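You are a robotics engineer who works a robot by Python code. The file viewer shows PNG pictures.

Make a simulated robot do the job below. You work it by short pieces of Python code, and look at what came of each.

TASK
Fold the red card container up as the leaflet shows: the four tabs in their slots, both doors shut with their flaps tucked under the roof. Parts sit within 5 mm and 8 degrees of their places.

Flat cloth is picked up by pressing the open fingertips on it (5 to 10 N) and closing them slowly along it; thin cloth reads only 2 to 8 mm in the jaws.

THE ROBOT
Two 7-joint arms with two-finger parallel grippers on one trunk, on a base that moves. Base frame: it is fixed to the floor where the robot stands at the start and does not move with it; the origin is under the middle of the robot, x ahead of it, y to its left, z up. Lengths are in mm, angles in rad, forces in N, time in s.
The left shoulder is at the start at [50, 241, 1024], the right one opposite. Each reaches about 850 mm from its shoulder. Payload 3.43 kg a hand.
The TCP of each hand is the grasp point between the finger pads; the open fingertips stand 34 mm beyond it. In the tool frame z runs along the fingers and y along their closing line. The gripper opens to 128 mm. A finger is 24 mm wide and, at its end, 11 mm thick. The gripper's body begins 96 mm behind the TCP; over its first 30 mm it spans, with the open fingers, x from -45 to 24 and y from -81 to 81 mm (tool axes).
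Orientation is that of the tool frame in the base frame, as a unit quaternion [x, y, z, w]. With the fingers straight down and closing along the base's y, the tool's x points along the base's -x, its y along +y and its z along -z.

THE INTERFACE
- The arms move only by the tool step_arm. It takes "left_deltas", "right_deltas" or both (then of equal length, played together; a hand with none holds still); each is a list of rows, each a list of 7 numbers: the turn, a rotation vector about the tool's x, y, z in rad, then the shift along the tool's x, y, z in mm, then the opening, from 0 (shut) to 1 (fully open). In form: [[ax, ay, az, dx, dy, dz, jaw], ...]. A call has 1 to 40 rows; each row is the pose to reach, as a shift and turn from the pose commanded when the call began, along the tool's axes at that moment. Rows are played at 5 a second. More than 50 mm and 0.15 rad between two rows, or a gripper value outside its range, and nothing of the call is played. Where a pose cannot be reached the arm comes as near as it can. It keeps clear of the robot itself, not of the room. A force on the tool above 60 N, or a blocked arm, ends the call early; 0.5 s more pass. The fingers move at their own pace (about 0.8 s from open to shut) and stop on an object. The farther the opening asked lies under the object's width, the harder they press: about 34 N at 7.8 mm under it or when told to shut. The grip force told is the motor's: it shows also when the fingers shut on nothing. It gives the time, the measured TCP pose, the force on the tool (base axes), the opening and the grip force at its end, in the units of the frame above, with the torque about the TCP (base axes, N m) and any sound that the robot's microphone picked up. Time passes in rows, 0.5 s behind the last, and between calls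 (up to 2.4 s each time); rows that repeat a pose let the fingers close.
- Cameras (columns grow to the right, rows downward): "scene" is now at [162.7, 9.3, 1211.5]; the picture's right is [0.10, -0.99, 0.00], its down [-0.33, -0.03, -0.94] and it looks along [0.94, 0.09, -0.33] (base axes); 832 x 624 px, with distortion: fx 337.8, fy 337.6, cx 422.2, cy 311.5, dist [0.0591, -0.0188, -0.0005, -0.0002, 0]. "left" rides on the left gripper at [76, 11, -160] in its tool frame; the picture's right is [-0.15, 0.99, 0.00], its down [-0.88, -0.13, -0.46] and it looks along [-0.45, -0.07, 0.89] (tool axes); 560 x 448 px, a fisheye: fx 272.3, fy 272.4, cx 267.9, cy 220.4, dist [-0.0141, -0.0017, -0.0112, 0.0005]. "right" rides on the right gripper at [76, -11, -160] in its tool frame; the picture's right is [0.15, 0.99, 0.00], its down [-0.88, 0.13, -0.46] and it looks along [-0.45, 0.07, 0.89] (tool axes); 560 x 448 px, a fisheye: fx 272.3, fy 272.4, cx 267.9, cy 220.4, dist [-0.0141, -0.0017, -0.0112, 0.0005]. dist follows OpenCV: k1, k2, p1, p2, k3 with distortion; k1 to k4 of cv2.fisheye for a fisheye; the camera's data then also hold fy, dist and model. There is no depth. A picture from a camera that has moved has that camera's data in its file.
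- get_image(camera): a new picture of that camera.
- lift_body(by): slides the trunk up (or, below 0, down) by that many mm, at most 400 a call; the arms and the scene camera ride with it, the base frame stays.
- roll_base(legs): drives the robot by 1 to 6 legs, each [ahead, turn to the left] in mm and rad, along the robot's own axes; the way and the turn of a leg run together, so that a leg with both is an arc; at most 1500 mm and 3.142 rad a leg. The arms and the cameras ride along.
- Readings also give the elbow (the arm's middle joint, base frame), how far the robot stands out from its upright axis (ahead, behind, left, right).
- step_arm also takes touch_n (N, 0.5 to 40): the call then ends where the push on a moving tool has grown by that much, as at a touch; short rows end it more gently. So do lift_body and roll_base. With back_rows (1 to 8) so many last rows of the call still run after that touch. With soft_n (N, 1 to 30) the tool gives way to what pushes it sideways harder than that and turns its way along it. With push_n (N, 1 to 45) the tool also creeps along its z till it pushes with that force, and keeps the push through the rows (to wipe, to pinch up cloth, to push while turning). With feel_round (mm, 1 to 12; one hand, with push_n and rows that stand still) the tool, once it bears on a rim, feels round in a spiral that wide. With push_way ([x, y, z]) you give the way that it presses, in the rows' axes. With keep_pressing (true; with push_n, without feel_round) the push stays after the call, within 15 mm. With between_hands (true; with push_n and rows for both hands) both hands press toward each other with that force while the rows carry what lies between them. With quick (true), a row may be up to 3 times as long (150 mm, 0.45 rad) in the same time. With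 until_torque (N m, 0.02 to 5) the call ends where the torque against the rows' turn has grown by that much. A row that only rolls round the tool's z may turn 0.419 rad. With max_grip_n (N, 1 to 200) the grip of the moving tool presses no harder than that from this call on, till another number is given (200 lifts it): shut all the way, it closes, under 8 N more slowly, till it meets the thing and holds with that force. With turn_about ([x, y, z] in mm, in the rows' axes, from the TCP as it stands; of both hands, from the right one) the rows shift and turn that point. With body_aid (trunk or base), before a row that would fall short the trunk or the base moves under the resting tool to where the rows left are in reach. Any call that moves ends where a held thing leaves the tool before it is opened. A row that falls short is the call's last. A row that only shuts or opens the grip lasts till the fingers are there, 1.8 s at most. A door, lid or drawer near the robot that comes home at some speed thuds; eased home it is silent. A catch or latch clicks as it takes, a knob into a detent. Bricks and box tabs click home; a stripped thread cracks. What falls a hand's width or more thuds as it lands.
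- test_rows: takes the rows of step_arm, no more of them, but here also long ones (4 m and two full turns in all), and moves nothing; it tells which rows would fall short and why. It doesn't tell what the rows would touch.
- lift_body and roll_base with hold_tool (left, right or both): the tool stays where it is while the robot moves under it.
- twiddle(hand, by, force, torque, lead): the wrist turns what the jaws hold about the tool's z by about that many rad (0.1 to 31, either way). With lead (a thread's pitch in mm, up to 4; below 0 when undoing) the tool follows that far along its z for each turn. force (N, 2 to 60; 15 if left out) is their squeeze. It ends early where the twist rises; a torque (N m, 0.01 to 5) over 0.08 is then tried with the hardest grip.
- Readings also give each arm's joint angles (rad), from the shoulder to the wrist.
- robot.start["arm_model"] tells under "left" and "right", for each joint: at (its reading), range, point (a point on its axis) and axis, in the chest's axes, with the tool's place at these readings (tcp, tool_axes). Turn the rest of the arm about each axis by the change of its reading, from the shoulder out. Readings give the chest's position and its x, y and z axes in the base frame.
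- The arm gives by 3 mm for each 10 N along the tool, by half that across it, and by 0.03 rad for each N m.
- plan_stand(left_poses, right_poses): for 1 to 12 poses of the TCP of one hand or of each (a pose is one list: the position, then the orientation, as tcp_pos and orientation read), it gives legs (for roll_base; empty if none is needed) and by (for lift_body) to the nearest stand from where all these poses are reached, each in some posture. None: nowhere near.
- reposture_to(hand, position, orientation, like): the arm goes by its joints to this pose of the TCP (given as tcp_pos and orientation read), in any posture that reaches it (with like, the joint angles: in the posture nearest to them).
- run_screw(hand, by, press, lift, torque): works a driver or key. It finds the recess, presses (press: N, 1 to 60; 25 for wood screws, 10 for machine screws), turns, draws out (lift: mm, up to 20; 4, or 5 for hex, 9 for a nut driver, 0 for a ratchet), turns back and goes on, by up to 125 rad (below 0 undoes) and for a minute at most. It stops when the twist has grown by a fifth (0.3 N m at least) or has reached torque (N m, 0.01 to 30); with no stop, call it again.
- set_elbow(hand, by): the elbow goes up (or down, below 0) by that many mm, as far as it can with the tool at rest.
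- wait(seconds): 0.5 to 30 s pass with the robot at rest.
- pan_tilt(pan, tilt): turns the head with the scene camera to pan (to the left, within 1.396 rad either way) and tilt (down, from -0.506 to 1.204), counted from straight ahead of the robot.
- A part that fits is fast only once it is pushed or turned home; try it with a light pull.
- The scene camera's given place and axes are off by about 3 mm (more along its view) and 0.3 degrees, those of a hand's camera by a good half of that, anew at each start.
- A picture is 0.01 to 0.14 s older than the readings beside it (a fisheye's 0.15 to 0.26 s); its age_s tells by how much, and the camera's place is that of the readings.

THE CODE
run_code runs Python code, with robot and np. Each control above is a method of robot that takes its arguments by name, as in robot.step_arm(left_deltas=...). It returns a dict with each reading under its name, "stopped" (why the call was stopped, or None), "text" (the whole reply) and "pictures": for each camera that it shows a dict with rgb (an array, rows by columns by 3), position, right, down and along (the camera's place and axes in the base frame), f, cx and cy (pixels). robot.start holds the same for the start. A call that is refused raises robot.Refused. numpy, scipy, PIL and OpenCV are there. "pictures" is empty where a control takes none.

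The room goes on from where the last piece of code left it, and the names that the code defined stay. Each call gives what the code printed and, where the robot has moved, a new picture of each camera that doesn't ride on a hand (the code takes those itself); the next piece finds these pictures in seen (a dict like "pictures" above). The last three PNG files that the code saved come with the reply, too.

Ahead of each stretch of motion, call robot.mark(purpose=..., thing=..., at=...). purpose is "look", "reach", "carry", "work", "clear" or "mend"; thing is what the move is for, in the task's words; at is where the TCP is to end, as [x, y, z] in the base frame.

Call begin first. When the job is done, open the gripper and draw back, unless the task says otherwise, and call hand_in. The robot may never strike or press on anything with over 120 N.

Request:
begin()

```text
The code runs in /workdir/runs/start0.
time_s: 0.0
left_tcp_pos: [332.0, 168.6, 1127.5]
left_orientation: [-0.002, 1.0, 0.0, -0.001]
left_contact_force: [-0.2, 0.2, -0.6]
left_wrist_torque: [-0.02, 0.03, 0.02]
left_gripper_width: 128.2
left_grip_force: 0.0
left_joint angles: [2.438, 0.639, -1.557, 1.63, 2.356, -2.011, 1.183]
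left_elbow: [217.8, 409.8, 1226.0]
right_tcp_pos: [350.4, -128.7, 1081.6]
right_orientation: [0.0, 1.0, 0.0, 0.0]
right_contact_force: [-0.1, 0.0, 0.9]
right_wrist_torque: [-0.01, 0.0, -0.03]
right_gripper_width: 128.1
right_grip_force: 0.0
right_joint angles: [2.15, 0.546, -1.314, 1.695, -0.953, 2.011, -1.784]
right_elbow: [276.0, -386.1, 1181.3]
trunk travel left (down, up): [-195.0, 206.0]
robot x, y, heading: [5.4, -3.0, 0.001]
stands out: [395.0, 280.0, 471.0, 452.0]
chest position: [0.5, -0.2, 1023.5]
chest axes: [[1.0, 0.0, 0.0], [0.0, 1.0, 0.0], [0.0, 0.0, 1.0]]
head pan, tilt: [0.099, 0.339]
at 0 s; pictures: scene
```

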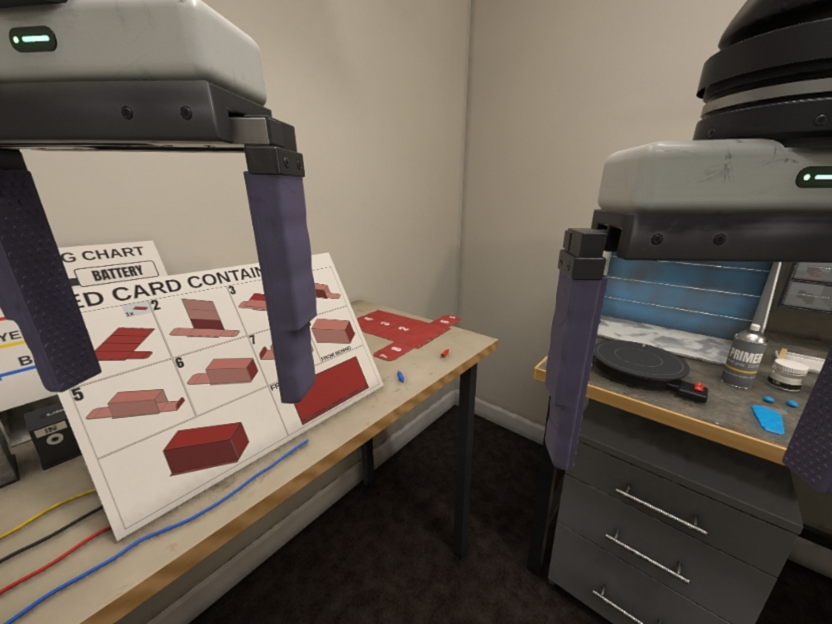

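```python
import cv2, json
from PIL import Image
print(robot.start.keys())
print(robot.start['arm_model'])
print([m for m in dir(robot) if not m.startswith('_')])
def save(p,name,scale=1,crop=None):
    im=p['rgb'] if isinstance(p,dict) else p
    if crop: im=im[crop[1]:crop[3],crop[0]:crop[2]]
    if scale!=1: im=cv2.resize(im,None,fx=scale,fy=scale,interpolation=cv2.INTER_CUBIC)
    Image.fromarray(im).save(name)
for c in ['scene','left','right']:
    r=robot.get_image(camera=c)
    p=r['pictures'][c]
    print(c,{k:v for k,v in p.items() if k!='rgb'})
    if c=='scene': save(p,c+'.png',3,(40,220,520,560))
    else: save(p,c+'.png',2)
```

```text
dict_keys(['stopped', 'text', 'time_s', 'left_tcp_pos', 'left_orientation', 'left_contact_force', 'left_wrist_torque', 'left_gripper_width', 'left_grip_force', 'left_joint angles', 'left_elbow', 'right_tcp_pos', 'right_orientation', 'right_contact_force', 'right_wrist_torque', 'right_gripper_width', 'right_grip_force', 'right_joint angles', 'right_elbow', 'trunk travel left (down, up)', 'robot x, y, heading', 'stands out', 'chest position', 'chest axes', 'head pan, tilt', 'pictures', 'arm_model'])
{'left': {'at': [2.43822, 0.63844, -1.55683, 1.63084, 2.3555, -2.0101, 1.18333], 'range': [[-1.15192, 2.96706], [-0.40143, 2.56563], [-2.56563, 2.56563], [0.03491, 2.51327], [-2.86234, 2.86234], [-2.00713, 2.00713], [-3.00197, 3.00197]], 'point': [[50.0, 176.8, 0.0], [50.0, 241.2, 0.0], [98.3, 296.6, 57.0], [218.5, 409.8, 199.2], [262.2, 340.4, 252.8], [332.2, 169.6, 339.7], [332.2, 169.5, 284.7]], 'axis': [[0.0, -1.0, 0.0], [-0.7627, 0.0, 0.6467], [-0.5194, -0.5959, -0.6125], [0.768, -0.0112, -0.6403], [-0.3428, 0.8373, -0.4259], [-0.9255, -0.3788, 0.0001], [-0.0001, 0.0007, 1.0]], 'slides': [False, False, False, False, False, False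, False], 'tcp': [332.2, 169.4, 103.7], 'tool_axes': [[-1.0, -0.0011, -0.0001], [-0.0011, 1.0, -0.0007], [0.0001, -0.0007, -1.0]]}, 'right': {'at': [2.14972, 0.54699, -1.31511, 1.69524, -0.95312, 2.00992, -1.78425], 'range': [[-1.15192, 2.96706], [-0.40143, 2.56563], [-2.56563, 2.56563], [0.03491, 2.51327], [-2.86234, 2.86234], [-2.00713, 2.00713], [-3.00197, 3.00197]], 'point': [[50.0, -176.7, 0.0], [50.0, -241.1, 0.0], [116.5, -289.5, 43.5], [277.3, -385.8, 154.6], [310.6, -309.2, 205.9], [349.7, -128.7, 292.6], [349.7, -128.7, 237.6]], 'axis': [[0.0, -1.0, 0.0], [0.5471, 0.0, -0.8371], [0.715, -0.52, 0.4673], [-0.6394, -0.216, 0.7379], [0.1918, 0.8845, 0.4252], [-0.9773, 0.2119, 0.0], [-0.0001, 0.0, -1.0]], 'slides': [False, False, False, False, False, False, False], 'tcp': [349.7, -128.7, 56.6], 'tool_axes': [[-1.0, 0.0, 0.0001], [0.0, 1.0, 0.0], [-0.0001, 0.0, -1.0]]}}
['Refused', 'start']
scene {'position': array([ 162.7,    9.3, 1211.5]), 'right': array([ 0.1  , -0.995,  0.   ]), 'down': array([-0.3312, -0.0333, -0.943 ]), 'along': array([ 0.9383,  0.0943, -0.3328]), 'f': 337.8, 'cx': 422.2, 'cy': 311.5, 'fy': 337.6, 'dist': array([ 0.0591, -0.0188, -0.0005, -0.0002,  0.    ]), 'model': 'radial', 'age_s': 0.032}
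left {'position': array([ 255.5,  181.1, 1287.1]), 'right': array([ 0.1456,  0.9894, -0.0024]), 'down': array([ 0.8804, -0.1285,  0.4564]), 'along': array([ 0.4512, -0.0685, -0.8898]), 'f': 272.3, 'cx': 267.9, 'cy': 220.4, 'fy': 272.4, 'dist': array([-0.0141, -0.0017, -0.0112,  0.0005]), 'model': 'fisheye', 'age_s': 0.196}
right {'position': array([ 273.2, -140.7, 1240.8]), 'right': array([-1.468e-01,  9.891e-01, -9.000e-04]), 'down': array([0.8804, 0.1311, 0.4558]), 'along': array([ 0.451 ,  0.0661, -0.89  ]), 'f': 272.3, 'cx': 267.9, 'cy': 220.4, 'fy': 272.4, 'dist': array([-0.0141, -0.0017, -0.0112,  0.0005]), 'model': 'fisheye', 'age_s': 0.205}
at 0 s; pictures: scene.png, left.png, right.png
```

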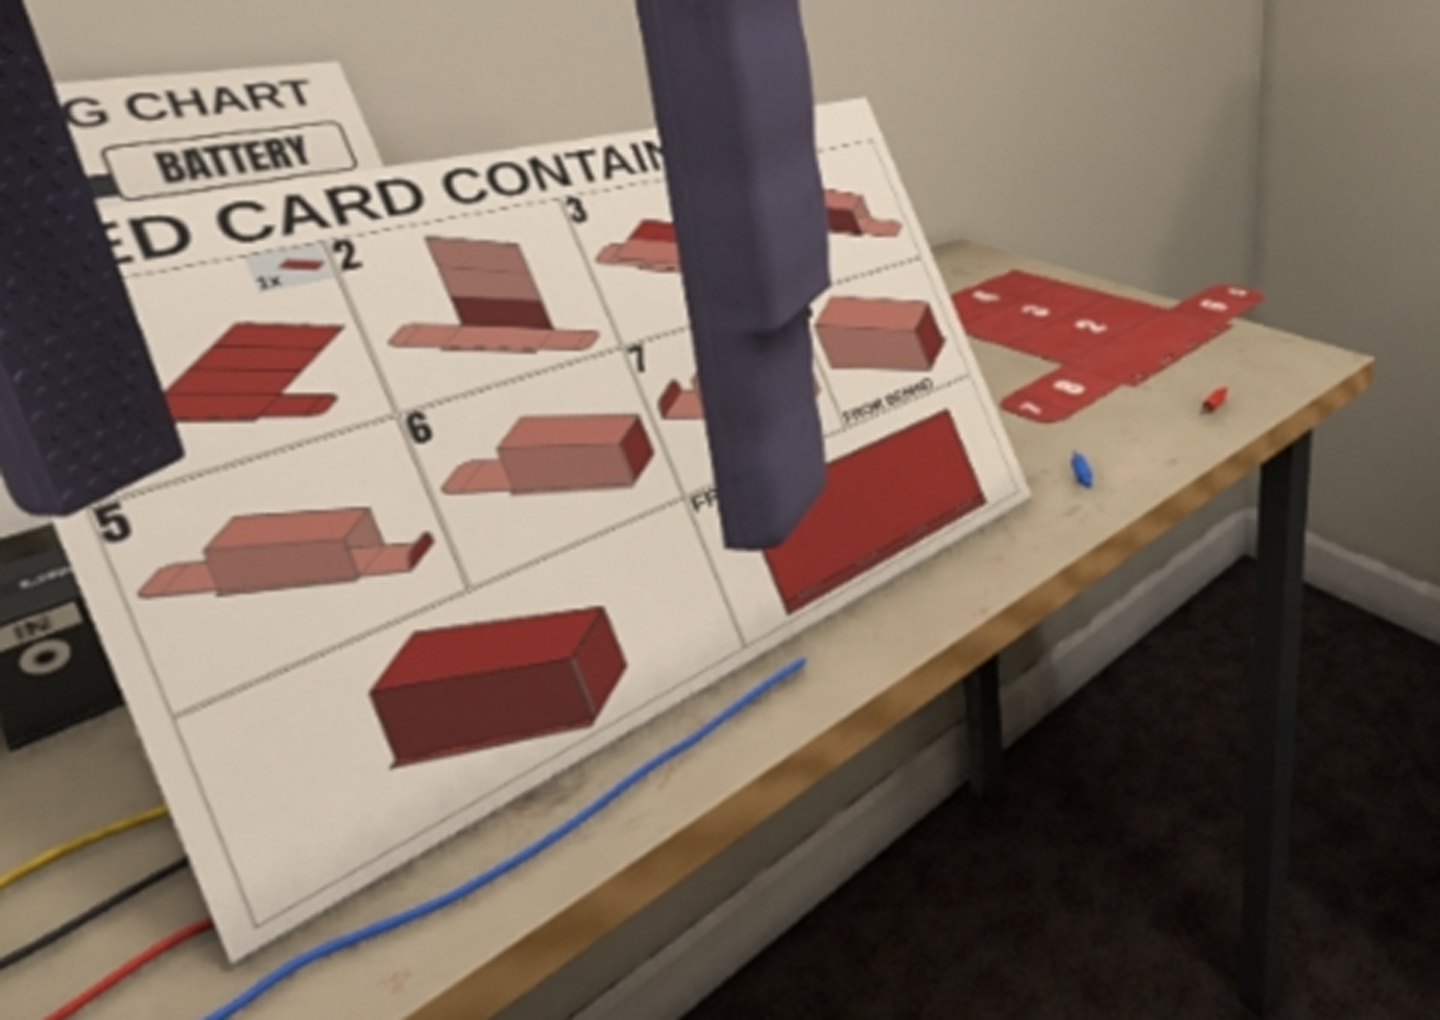

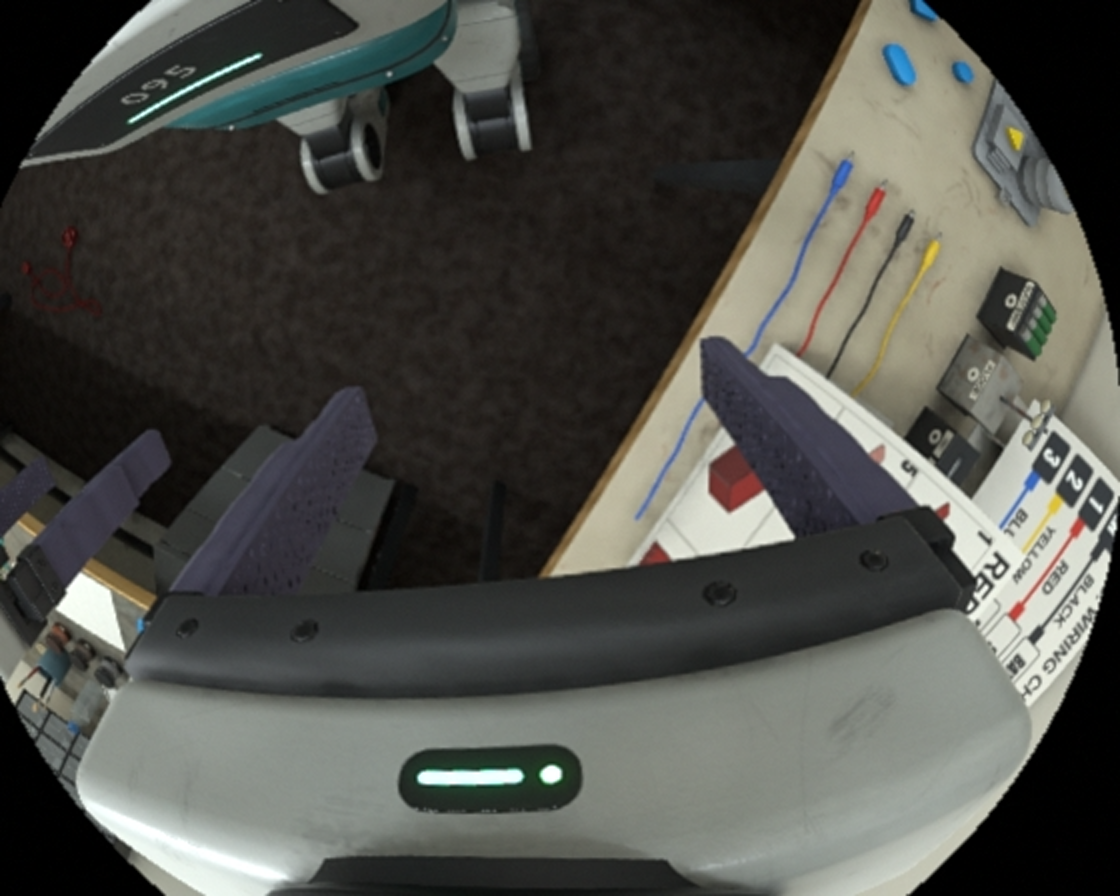

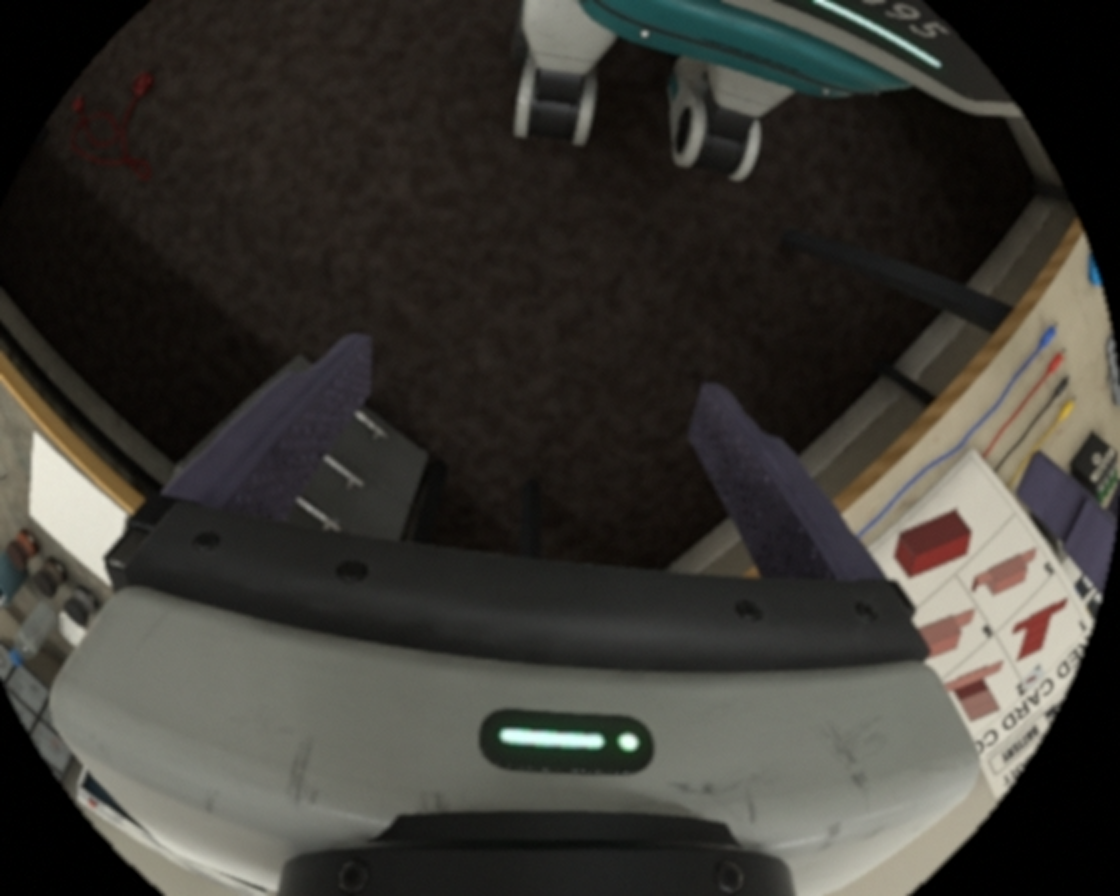

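```python
from scipy.spatial.transform import Rotation as Rot
np.set_printoptions(precision=2,suppress=True,linewidth=150)
def Kof(p): return np.array([[p['f'],0,p['cx']],[0,p.get('fy',p['f']),p['cy']],[0,0,1.]])
def Rof(p): return np.stack([p['right'],p['down'],p['along']],1)
def ray(p,uv):
    uv=np.array(uv,float).reshape(-1,1,2)
    if p['model']=='fisheye': n=cv2.fisheye.undistortPoints(uv,Kof(p),np.array(p['dist']))
    else: n=cv2.undistortPointsIter(uv,Kof(p),np.array(p['dist']),None,None,(3,100,1e-9))
    n=n.reshape(-1,2); d=np.c_[n,np.ones(len(n))]@Rof(p).T
    d/=np.linalg.norm(d,axis=1)[:,None]
    return d.squeeze()
def onz(p,uv,z):
    d=ray(p,uv); o=np.array(p['position'])
    t=(z-o[2])/d[...,2]
    return o+d*np.asarray(t)[...,None]
def proj(p,X):
    X=np.array(X,float).reshape(-1,3); c=(X-p['position'])@Rof(p)
    if p['model']=='fisheye':
        r=np.hypot(c[:,0],c[:,1]); th=np.arctan2(r,c[:,2]); k=p['dist']
        td=th*(1+k[0]*th**2+k[1]*th**4+k[2]*th**6+k[3]*th**8); s=td/np.maximum(r,1e-9)
        u=np.c_[p['f']*c[:,0]*s+p['cx'],p['fy']*c[:,1]*s+p['cy']]
    else:
        x=c[:,0]/c[:,2];y=c[:,1]/c[:,2];k1,k2,p1,p2,k3=p['dist'];r2=x*x+y*y
        f=1+k1*r2+k2*r2*r2+k3*r2**3
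        u=np.c_[p['f']*(x*f+2*p1*x*y+p2*(r2+2*x*x))+p['cx'],p['fy']*(y*f+p1*(r2+2*y*y)+2*p2*x*y)+p['cy']]
    return u.squeeze()
def tri(obs):
    A=np.zeros((3,3));b=np.zeros(3)
    for p,uv in obs:
        d=ray(p,uv);M=np.eye(3)-np.outer(d,d);A+=M;b+=M@p['position']
    X=np.linalg.solve(A,b)
    return X,[float(np.linalg.norm(proj(p,X)-uv)) for p,uv in obs]
def pic(c): return robot.get_image(camera=c)['pictures'][c]
S0,L0,R0=pic('scene'),pic('left'),pic('right')
print('blue wire end',tri([(S0,(307,441)),(L0,(319,259.5))]))
print('leaflet corner',tri([(S0,(117,541)),(L0,(388,172)),(R0,(487,225))]))
print('blue plug',tri([(L0,(423,81)),(R0,(525,166))]))
print('leg foot',onz(S0,(461,558),0), onz(L0,(249,241),0),onz(R0,(266,240),0))
print('leg foot2',onz(L0,(328,89),0),onz(R0,(392,119),0))
print('other leg foot',onz(S0,(535,572),0), 'drawer',onz(S0,(550,583),0),onz(L0,(133,213),0),onz(R0,(151,178),0))
save(S0,'a.png',2)
```

```text
blue wire end (array([590.19, 237.46, 833.41]), [0.21217267260891354, 0.1599260324165485])
leaflet corner (array([419.51, 383.57, 829.35]), [2.3463364055312432, 0.5373284942279036, 0.4453238200004381])
blue plug (array([251.35, 470.69, 818.9 ]), [1.6403709279574408, 1.2537116038062528])
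leg foot [1022.92  -40.18    0.  ] [1020.06  -40.46    0.  ] [1019.43  -41.34    0.  ]
leg foot2 [272.3  456.82   0.  ] [273.49 460.37   0.  ]
other leg foot [1004.85 -285.94    0.  ] drawer [ 976.22 -327.01    0.  ] [ 749.09 -677.63    0.  ] [ 749.75 -672.91    0.  ]
at 0 s; pictures: a.png
```

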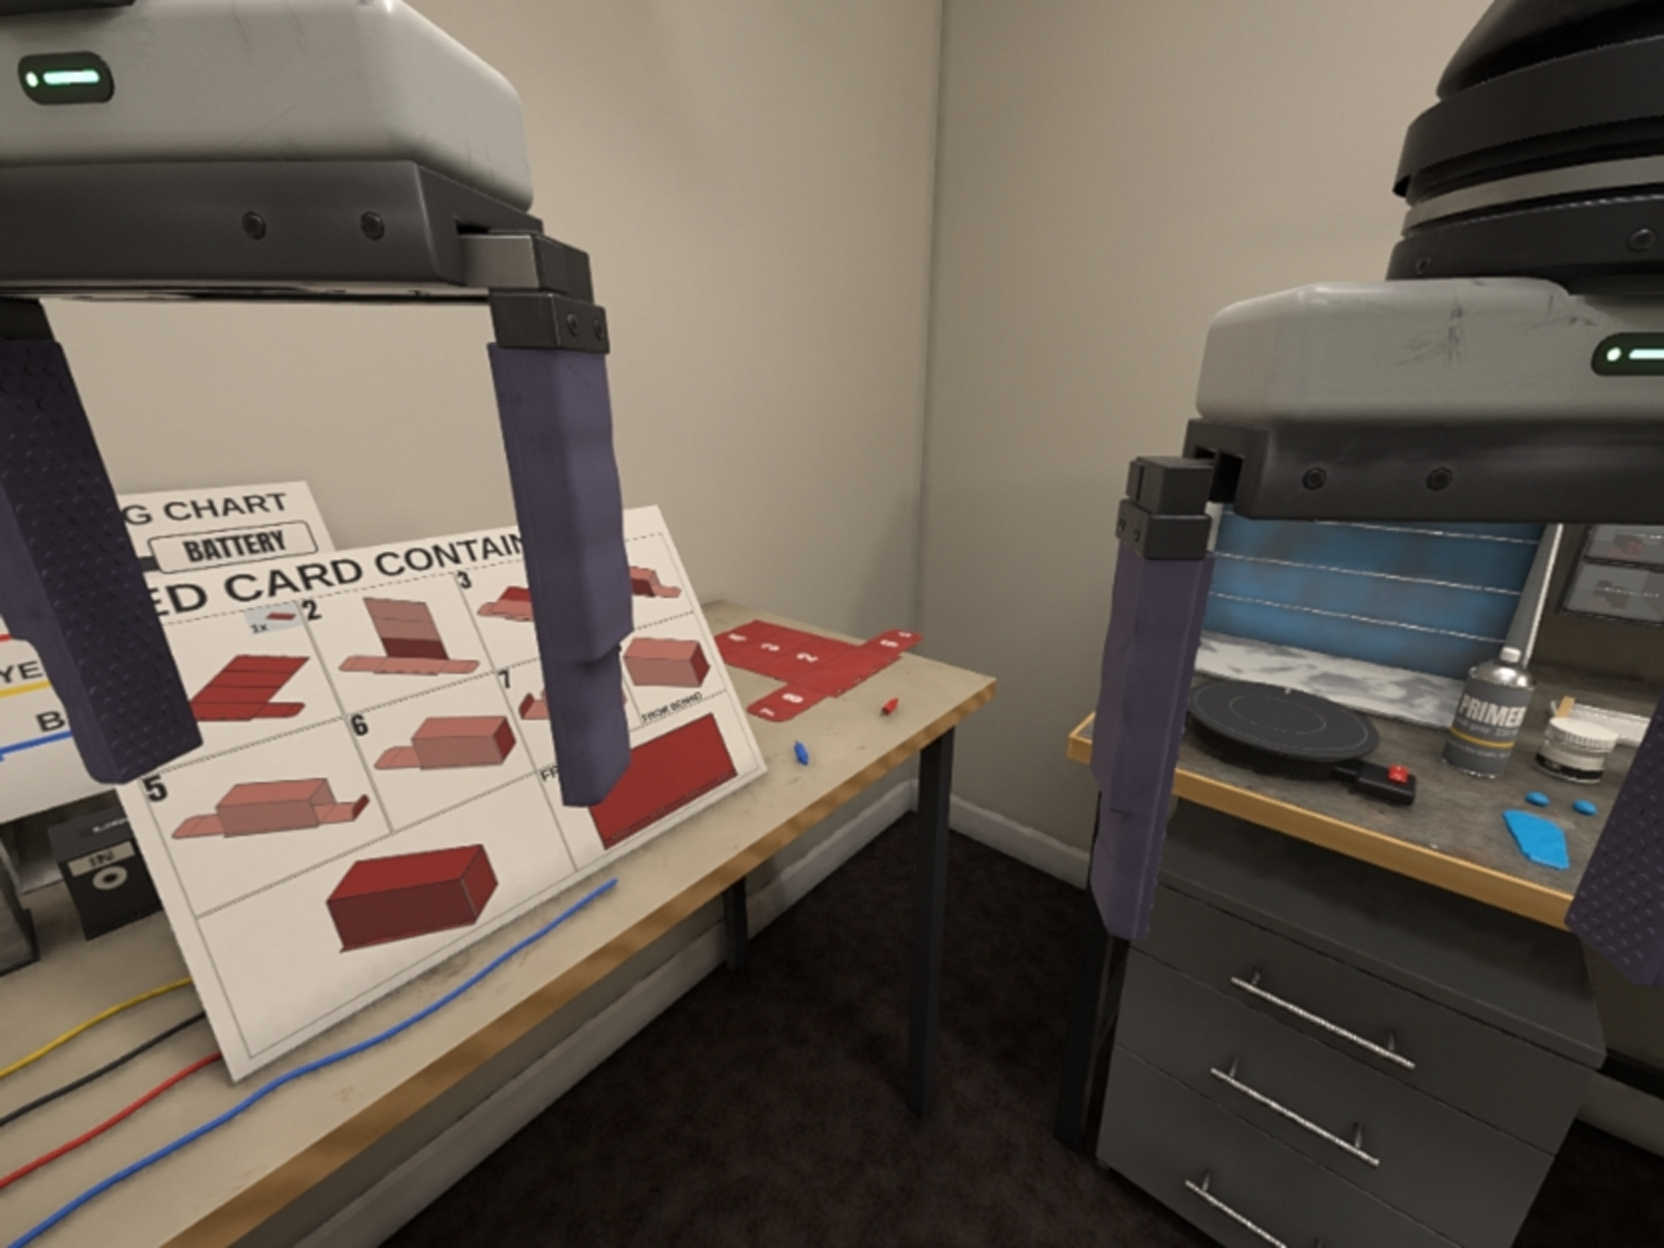

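```python
def topdown(p,z,c,ex,w,h,s,grid=100):
    # c centre, ex = picture right (2d unit), picture up = ex rotated +90
    ex=np.array([ex[0],ex[1],0.]);ey=np.array([-ex[1],ex[0],0.])
    U,V=np.meshgrid((np.arange(int(w*s))/s-w/2),(h/2-np.arange(int(h*s))/s))
    X=np.array([c[0],c[1],z])+U[...,None]*ex+V[...,None]*ey
    uv=proj(p,X.reshape(-1,3)).reshape(U.shape+(2,)).astype(np.float32)
    front=((X-p['position'])@p['along']/np.linalg.norm(X-p['position'],axis=2))>(0.5 if p['model']!='fisheye' else 0.3)
    uv[~front]=-10
    im=cv2.remap(p['rgb'],uv[...,0],uv[...,1],cv2.INTER_CUBIC)
    if grid:
        for u in np.arange(-(w//2//grid)*grid,w/2,grid):
            for v in np.arange(-(h//2//grid)*grid,h/2,grid):
                cv2.drawMarker(im,(int((u+w/2)*s),int((h/2-v)*s)),(0,255,0),cv2.MARKER_CROSS,6,1)
    return im
for n,uv in dict(corner=(498,340.5),edge1=(150,600),edge2=(400,400),farcorner=(355,301),leafR=(383,385),t2corner=(534,368),t2edge=(780,450)).items(): print(n,onz(S0,uv,830))
print('wall corner',onz(S0,(457,404),0), onz(S0,(545,447),0),onz(S0,(200,620),0))
save(topdown(S0,830,(900,100),(0,-1),1400,1200,0.8),'a.png')
```

```text
corner [1022.69 -111.66  830.  ]
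edge1 [366.34 297.42 830.  ]
edge2 [719.58 108.6  830.  ]
farcorner [1329.87  377.25  830.  ]
leafR [769.51 152.79 830.  ]
t2corner [ 876.65 -176.31  830.  ]
t2edge [ 655.3  -494.26  830.  ]
wall corner [1924.82  -25.27    0.  ] [1609.63 -463.31    0.  ] [773.61 732.77   0.  ]
at 0 s; pictures: a.png
```

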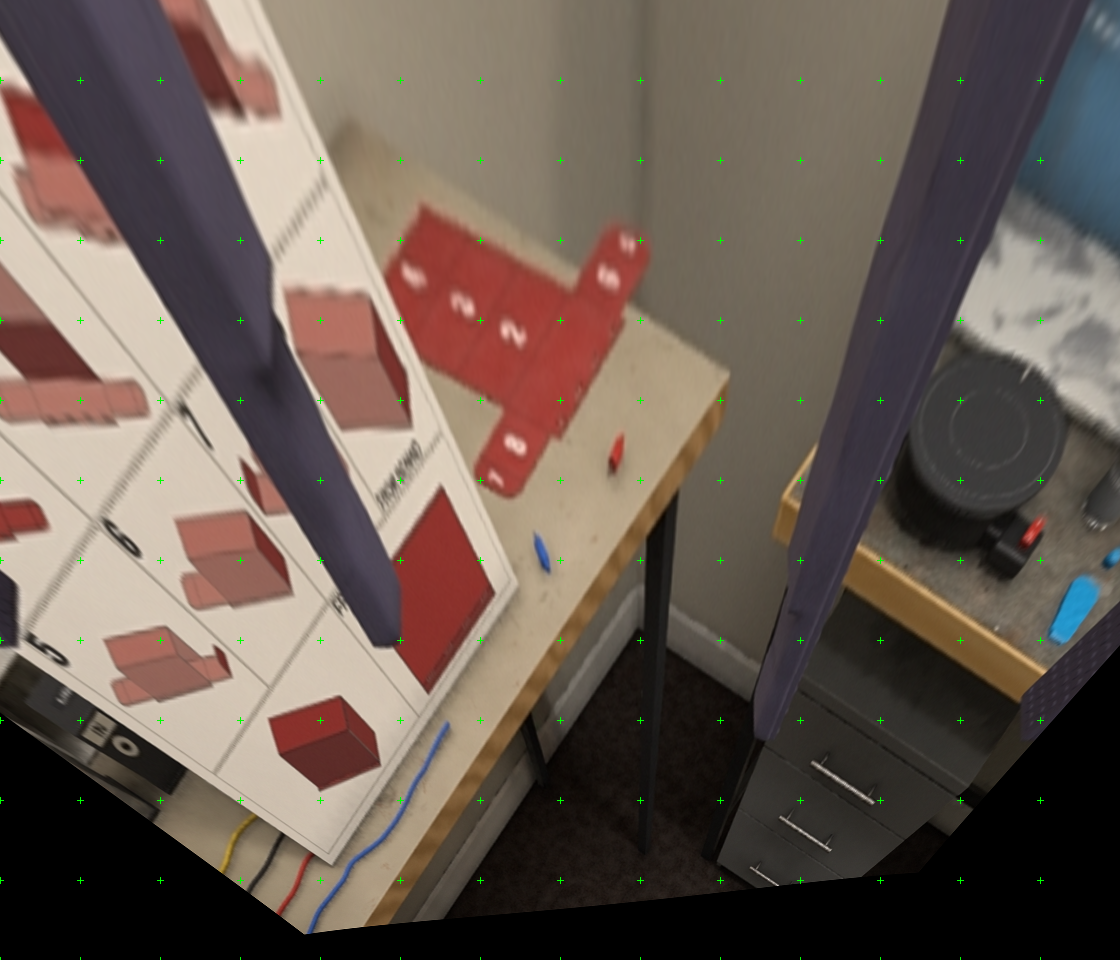

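```python
print('wheels',onz(L0,[(172,97),(247,78),(160,96),(188,90),(232,78),(264,74)],30),onz(R0,[(277,71),(360,89)],30))
for z in [740,760,780,800,830]:
    a=onz(S0,[(534,368),(780,450)],z); b=onz(R0,[(2,181),(66,249)],z); 
    d=(a[1]-a[0]);d/=np.linalg.norm(d);n=np.array([-d[1],d[0],0])
    print(z,a[0],d,(b-a[0])@n)
save(topdown(L0,0,(300,0),(0,-1),2000,2000,0.5)*2,'a.png')
save(np.clip(topdown(R0,0,(300,0),(0,-1),2000,2000,0.5).astype(int)*2,0,255).astype(np.uint8),'b.png')
save(S0,'c.png',8,(340,290,500,390))
```

```text
wheels [[ 189.23 -263.89   30.  ]
 [ 176.7    95.92   30.  ]
 [ 168.28 -322.8    30.  ]
 [ 175.69 -180.35   30.  ]
 [ 164.35   29.79   30.  ]
 [ 170.37  173.22   30.  ]] [[ 174.05 -117.37   30.  ]
 [ 176.7   258.2    30.  ]]
740 [1045.07 -220.09  740.  ] [-0.57 -0.82  0.  ] [-38.97 -38.69]
760 [1007.65 -210.36  760.  ] [-0.57 -0.82  0.  ] [-28.25 -27.98]
780 [ 970.22 -200.63  780.  ] [-0.57 -0.82  0.  ] [-17.53 -17.27]
800 [ 932.79 -190.9   800.  ] [-0.57 -0.82  0.  ] [-6.8  -6.56]
830 [ 876.65 -176.31  830.  ] [-0.57 -0.82  0.  ] [9.28 9.51]
at 0 s; pictures: a.png, b.png, c.png
```

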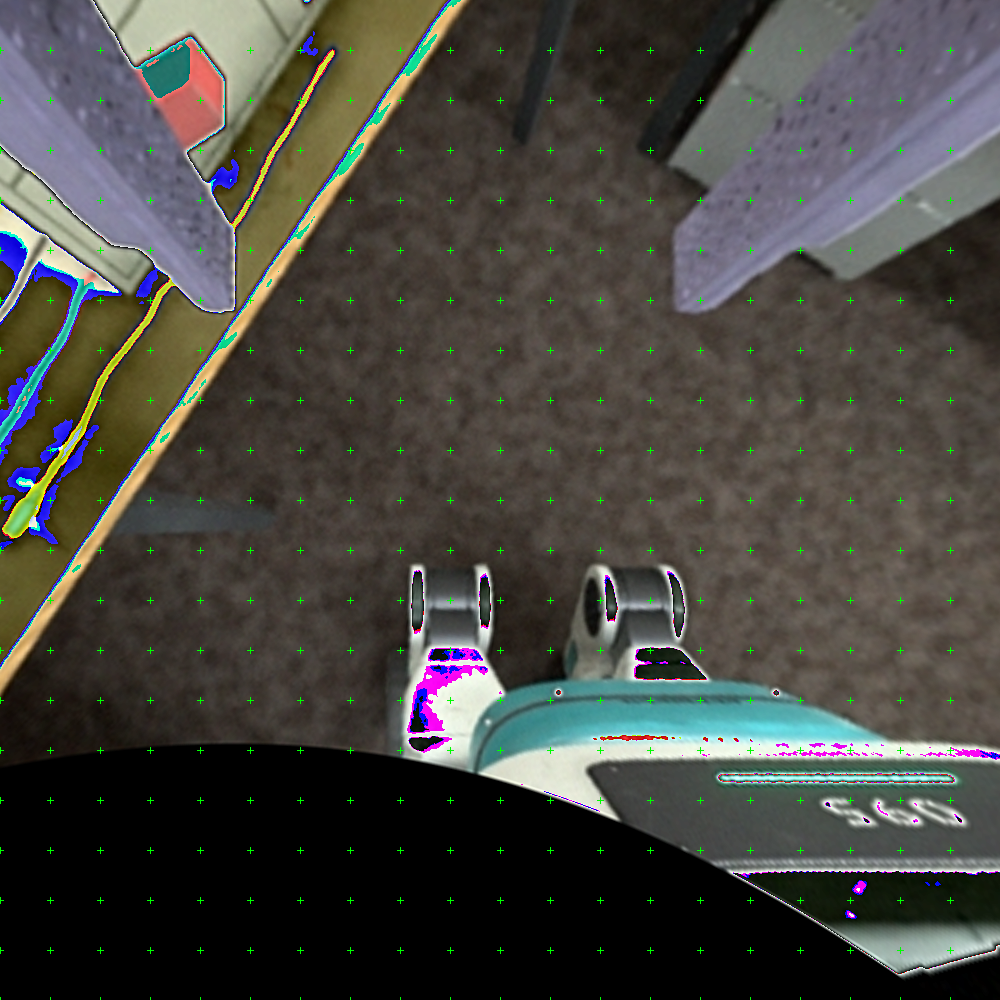

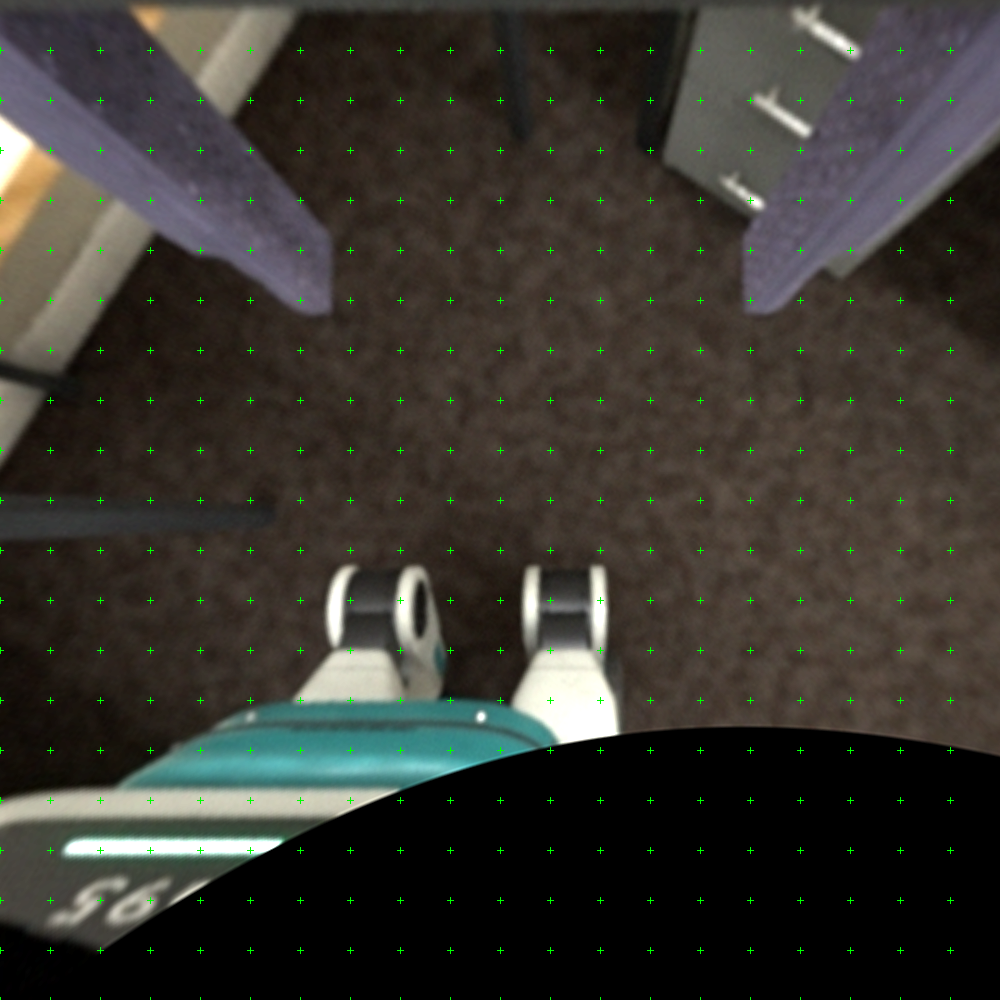

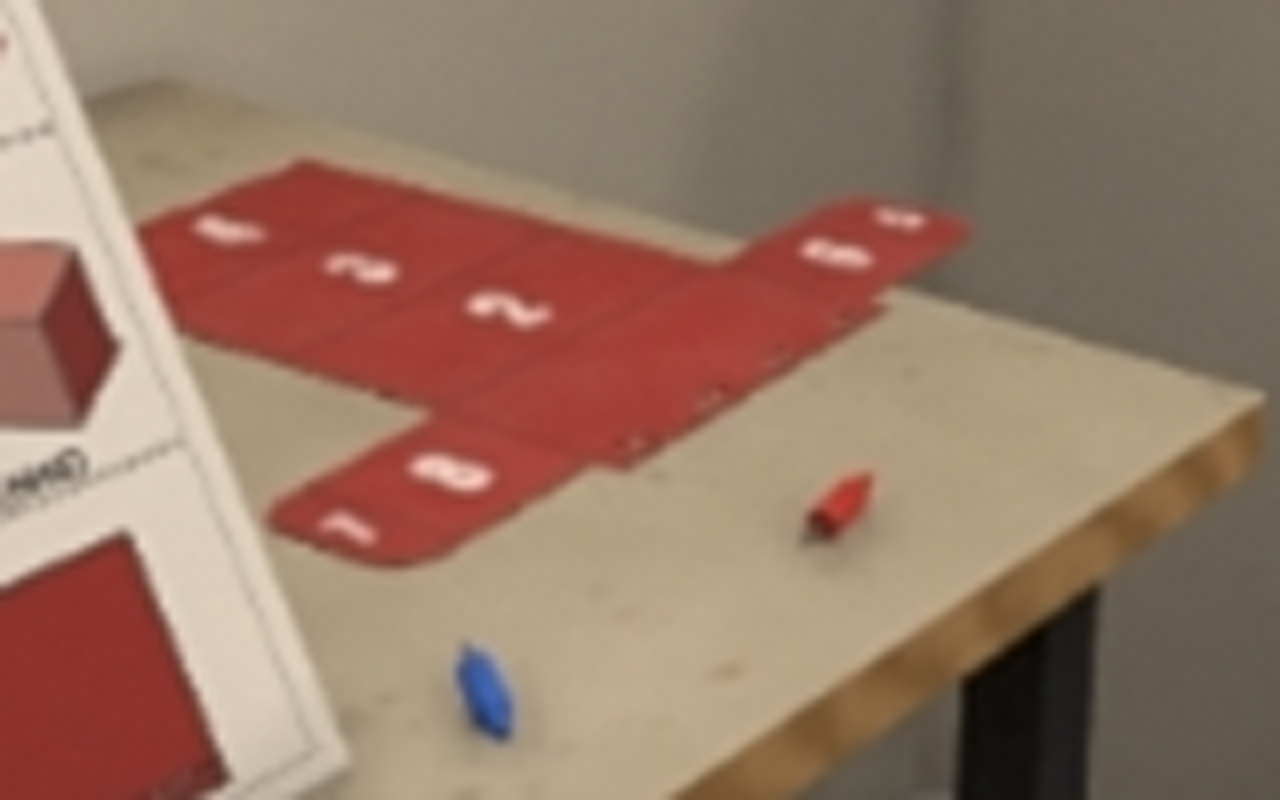

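```python
O=np.array([1022.7,-111.7,830.]); ang=np.arctan2(-111.66-297.42,1022.69-366.34)
def setT(o,a):
    global O,RT,ang
    O=np.array(o,float);ang=a;RT=Rot.from_euler('z',a).as_matrix()
setT(O,ang)
def W(p): return O+np.array(p,float)@RT.T
def T(P): return (np.array(P,float)-O)@RT
def frame(z,y=None,x=None):
    z=np.array(z,float);z/=np.linalg.norm(z)
    if y is not None:
        y=np.array(y,float);y-=z*(y@z);y/=np.linalg.norm(y);x=np.cross(y,z)
    else:
        x=np.array(x,float);x-=z*(x@z);x/=np.linalg.norm(x);y=np.cross(z,x)
    return np.stack([x,y,z],1)
def pose7(p,R): return list(W(p))+list(Rot.from_matrix(RT@R).as_quat())
def endof(legs,st):
    x,y,h=st
    for a,t in legs:
        if abs(t)<1e-6: x+=a*np.cos(h);y+=a*np.sin(h)
        else:
            r=a/t;x+=r*(np.sin(h+t)-np.sin(h));y+=-r*(np.cos(h+t)-np.cos(h));h+=t
    return x,y,h
st=robot.start['robot x, y, heading']
down=frame([0,0,-1],x=[0,-1,0])
tests={'both down base':([pose7([-180,170,35],down)],[pose7([-30,170,35],down)]),
'right far':(None,[pose7([-100,420,35],down)]),
'right side':(None,[pose7([10,370,0],frame([-1,0,0],y=[0,0,1]))]),
'left far':([pose7([-100,300,35],down)],None),
'both2':([pose7([-200,170,25],frame([0.5,0.5,-0.7],x=[0,-1,0]))],[pose7([10,300,0],frame([-1,0,0],y=[0,0,1]))]),
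}
for k,(l,r) in tests.items():
    kw={}
    if l:kw['left_poses']=l
    if r:kw['right_poses']=r
    res=robot.plan_stand(**kw)
    print(k,res['text'])
    if res.get('legs'):
        e=endof(res['legs'],st);print('   ->',T([e[0],e[1],830]),np.degrees(e[2]-ang))
```

```text
both down base legs: [[0.0, -0.124], [604.7, 0.0], [0.0, 0.648]]
by: 0.0
   -> [-372.29 -191.37    0.  ] 62.01412825668973
right far legs: [[600.0, 0.0], [0.0, 1.047]]
by: 100.0
   -> [-411.96 -127.97    0.  ] 91.97982094203178
right side legs: [[0.0, -0.218], [691.5, 0.0], [0.0, 1.789]]
by: -100.0
   -> [-269.   -215.01    0.  ] 122.00280940688691
left far legs: [[0.0, -0.124], [604.7, 0.0], [0.0, 0.124]]
by: 0.0
   -> [-372.29 -191.37    0.  ] 31.99113979183459
both2 legs: [[0.0, -0.218], [691.5, 0.0], [0.0, 1.789]]
by: -100.0
   -> [-269.   -215.01    0.  ] 122.00280940688691
at 0 s; pictures: scene
```

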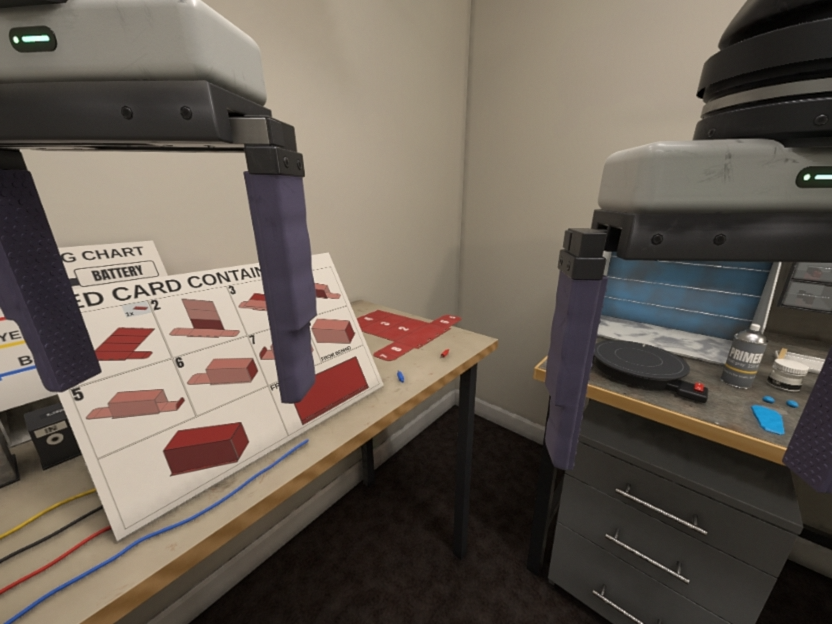

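```python
for v in [450,500,560,650]:
    res=robot.plan_stand(right_poses=[pose7([-100,v,35],down)])
    if res.get('legs'):
        e=endof(res['legs'],st);print(v,'   ->',T([e[0],e[1],830]),np.degrees(e[2]-ang),res['by'])
    else: print(v,res['text'])
def onplane(p,uv,pt,n):
    d=ray(p,uv)@RT;o=T(p['position']);n=np.array(n,float)
    t=((np.array(pt)-o)@n)/(d@n)
    return o+d*np.asarray(t)[...,None]
a=T(onz(S0,(383,385),830));b=T(onz(S0,(117,541),830));print(a,b)
print('leaf top right',onplane(S0,(329,252),a,a-b))
for n,uv in dict(red=(444.5,353.5),blue=(400.5,376.5),lipL=(418,348),lipR=(450.5,328.3),p4R=(377.5,309.7),inL=(393,341),inR=(429,323)).items(): print(n,T(onz(S0,uv,830)))
print('primer',T(onz(S0,(737,383),813)),'booth',T(onz(S0,[(600,337),(722,362)],813)))
print('wall',T([1924.82,-25.27,0]),T([1609.63,-463.31,0]),T([773.61,732.77,0]))
AM=robot.start['arm_model']
def fk(side,q,full=False):
    m=AM[side];R=np.eye(3);t=np.zeros(3);pts=[];axs=[]
    for i in range(7):
        a=np.array(m['axis'][i]);a/=np.linalg.norm(a);p=np.array(m['point'][i])
        pts.append(R@p+t);axs.append(R@a)
        th=q[i]-m['at'][i];K=np.array([[0,-a[2],a[1]],[a[2],0,-a[0]],[-a[1],a[0],0]])
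        Ri=np.eye(3)+np.sin(th)*K+(1-np.cos(th))*K@K
        t=t+R@(p-Ri@p);R=R@Ri
    P=R@np.array(m['tcp'])+t;Rt=R@np.array(m['tool_axes']).T
    return (P,Rt,np.array(pts),np.array(axs)) if full else (P,Rt)
for s in ['left','right']:
    P,Rt,pts,axs=fk(s,np.zeros(7),True);print(s,P,Rt,pts,axs,sep='\n')
```

```text
450    -> [-372.29 -191.37    0.  ] 122.00280940688691 0.0
500    -> [-372.29 -191.37    0.  ] 122.00280940688691 0.0
560 legs: None
by: None
650 legs: None
by: None
[-354.77   90.54    0.  ] [-775.58  102.21    0.  ]
leaf top right [-350.75  235.49  262.61]
red [-154.65   70.7     0.  ]
blue [-306.46   84.22    0.  ]
lipL [-170.43  142.94    0.  ]
lipR [ -5.66 150.09   0.  ]
p4R [-17.51 441.6    0.  ]
inL [-177.56  223.93    0.  ]
inR [-10.04 226.41   0.  ]
primer [ 147.39 -486.6   -17.  ] booth [[ 238.02 -203.46  -17.  ]
 [ 252.48 -465.05  -17.  ]]
wall [ 719.88  550.52 -830.  ] [ 684.08   12.05 -830.  ] [-658.07  584.91 -830.  ]
left
[  50.22  241.19 -845.93]
[[-1. -0.  0.]
 [-0.  1. -0.]
 [-0. -0. -1.]]
[[  50.    176.8     0.  ]
 [  50.    241.2     0.  ]
 [  50.03  241.16  -93.01]
 [  70.09  241.16 -309.99]
 [  50.13  241.14 -405.91]
 [  50.15  241.22 -609.93]
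 [  50.22  241.18 -664.93]]
[[ 0. -1.  0.]
 [ 1.  0.  0.]
 [-0.  0.  1.]
 [-0. -1.  0.]
 [-0. -0.  1.]
 [-0. -1.  0.]
 [-0.  0.  1.]]
right
[  50.06 -241.1  -845.99]
[[-1. -0.  0.]
 [-0.  1. -0.]
 [-0. -0. -1.]]
[[  50.   -176.7     0.  ]
 [  50.   -241.1     0.  ]
 [  50.03 -241.11  -93.04]
 [  70.   -241.05 -310.01]
 [  49.98 -241.06 -405.96]
 [  50.03 -241.09 -609.99]
 [  50.03 -241.09 -664.99]]
[[ 0. -1.  0.]
 [-1.  0.  0.]
 [-0.  0. -1.]
 [ 0. -1. -0.]
 [-0.  0. -1.]
 [ 0. -1. -0.]
 [ 0. -0. -1.]]
at 0 s; pictures: scene
```

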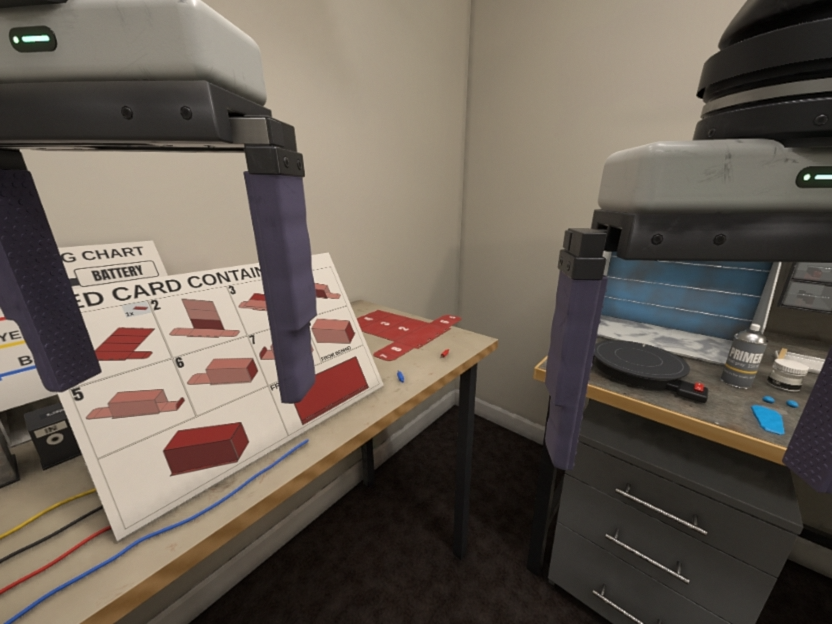

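```python
robot.mark(purpose='reach',thing='red card container',at=[float(x) for x in W([-190,150,250])])
r=robot.roll_base(legs=[[0,-0.169]])
print(r['text'])
S1=pic('scene')
def planeview(p,o,eu,ev,w,h,s):
    # o: table coords of top-left; eu right, ev down
    U,V=np.meshgrid(np.arange(int(w*s))/s,np.arange(int(h*s))/s)
    X=W((np.array(o,float)+U[...,None]*np.array(eu,float)+V[...,None]*np.array(ev,float)).reshape(-1,3))
    uv=proj(p,X).reshape(U.shape+(2,)).astype(np.float32)
    fr=((X-p['position'])@p['along']/np.linalg.norm(X-p['position'],axis=1)).reshape(U.shape)>(0.5 if p['model']!='fisheye' else 0.3)
    uv[~fr]=-10
    return cv2.remap(p['rgb'],uv[...,0],uv[...,1],cv2.INTER_CUBIC)
def avgpic(c,n=6):
    ps=[pic(c) for i in range(n)];p=dict(ps[-1]);p['rgb']=np.mean([q['rgb'].astype(float) for q in ps],0).round().astype(np.uint8);return p
S1=avgpic('scene')
eu=(a-b)/np.linalg.norm(a-b);ev=a-np.array([-350.75,235.49,262.61]);ev/=np.linalg.norm(ev)
LEAF=(b-ev*300,eu,ev)
save(planeview(S1,*LEAF,420,300,3.5),'a.png')
```

```text
time_s: 1.2
left_tcp_pos: [356.7, 111.0, 1128.4]
left_orientation: [0.083, 0.997, 0.0, -0.001]
left_contact_force: [-0.3, -0.3, -0.2]
left_wrist_torque: [0.0, 0.01, 0.0]
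left_gripper_width: 128.2
left_grip_force: 0.0
left_joint angles: [2.438, 0.637, -1.557, 1.63, 2.356, -2.011, 1.183]
left_elbow: [283.2, 369.1, 1226.0]
right_tcp_pos: [322.5, -185.0, 1080.5]
right_orientation: [0.084, 0.996, -0.001, 0.0]
right_contact_force: [0.0, -0.8, -1.1]
right_wrist_torque: [-0.02, 0.01, -0.06]
right_gripper_width: 128.1
right_grip_force: 0.1
right_joint angles: [2.149, 0.548, -1.314, 1.696, -0.953, 2.009, -1.784]
right_elbow: [210.6, -428.0, 1178.9]
trunk travel left (down, up): [-195.0, 206.0]
robot x, y, heading: [2.2, 1.4, -0.166]
stands out: [395.0, 280.0, 472.0, 452.0]
chest position: [0.5, 0.0, 1023.5]
chest axes: [[0.986, -0.1666, 0.0], [0.1666, 0.986, -0.0003], [0.0, 0.0003, 1.0]]
head pan, tilt: [0.099, 0.339]
at 1 s; pictures: scene, a.png
```

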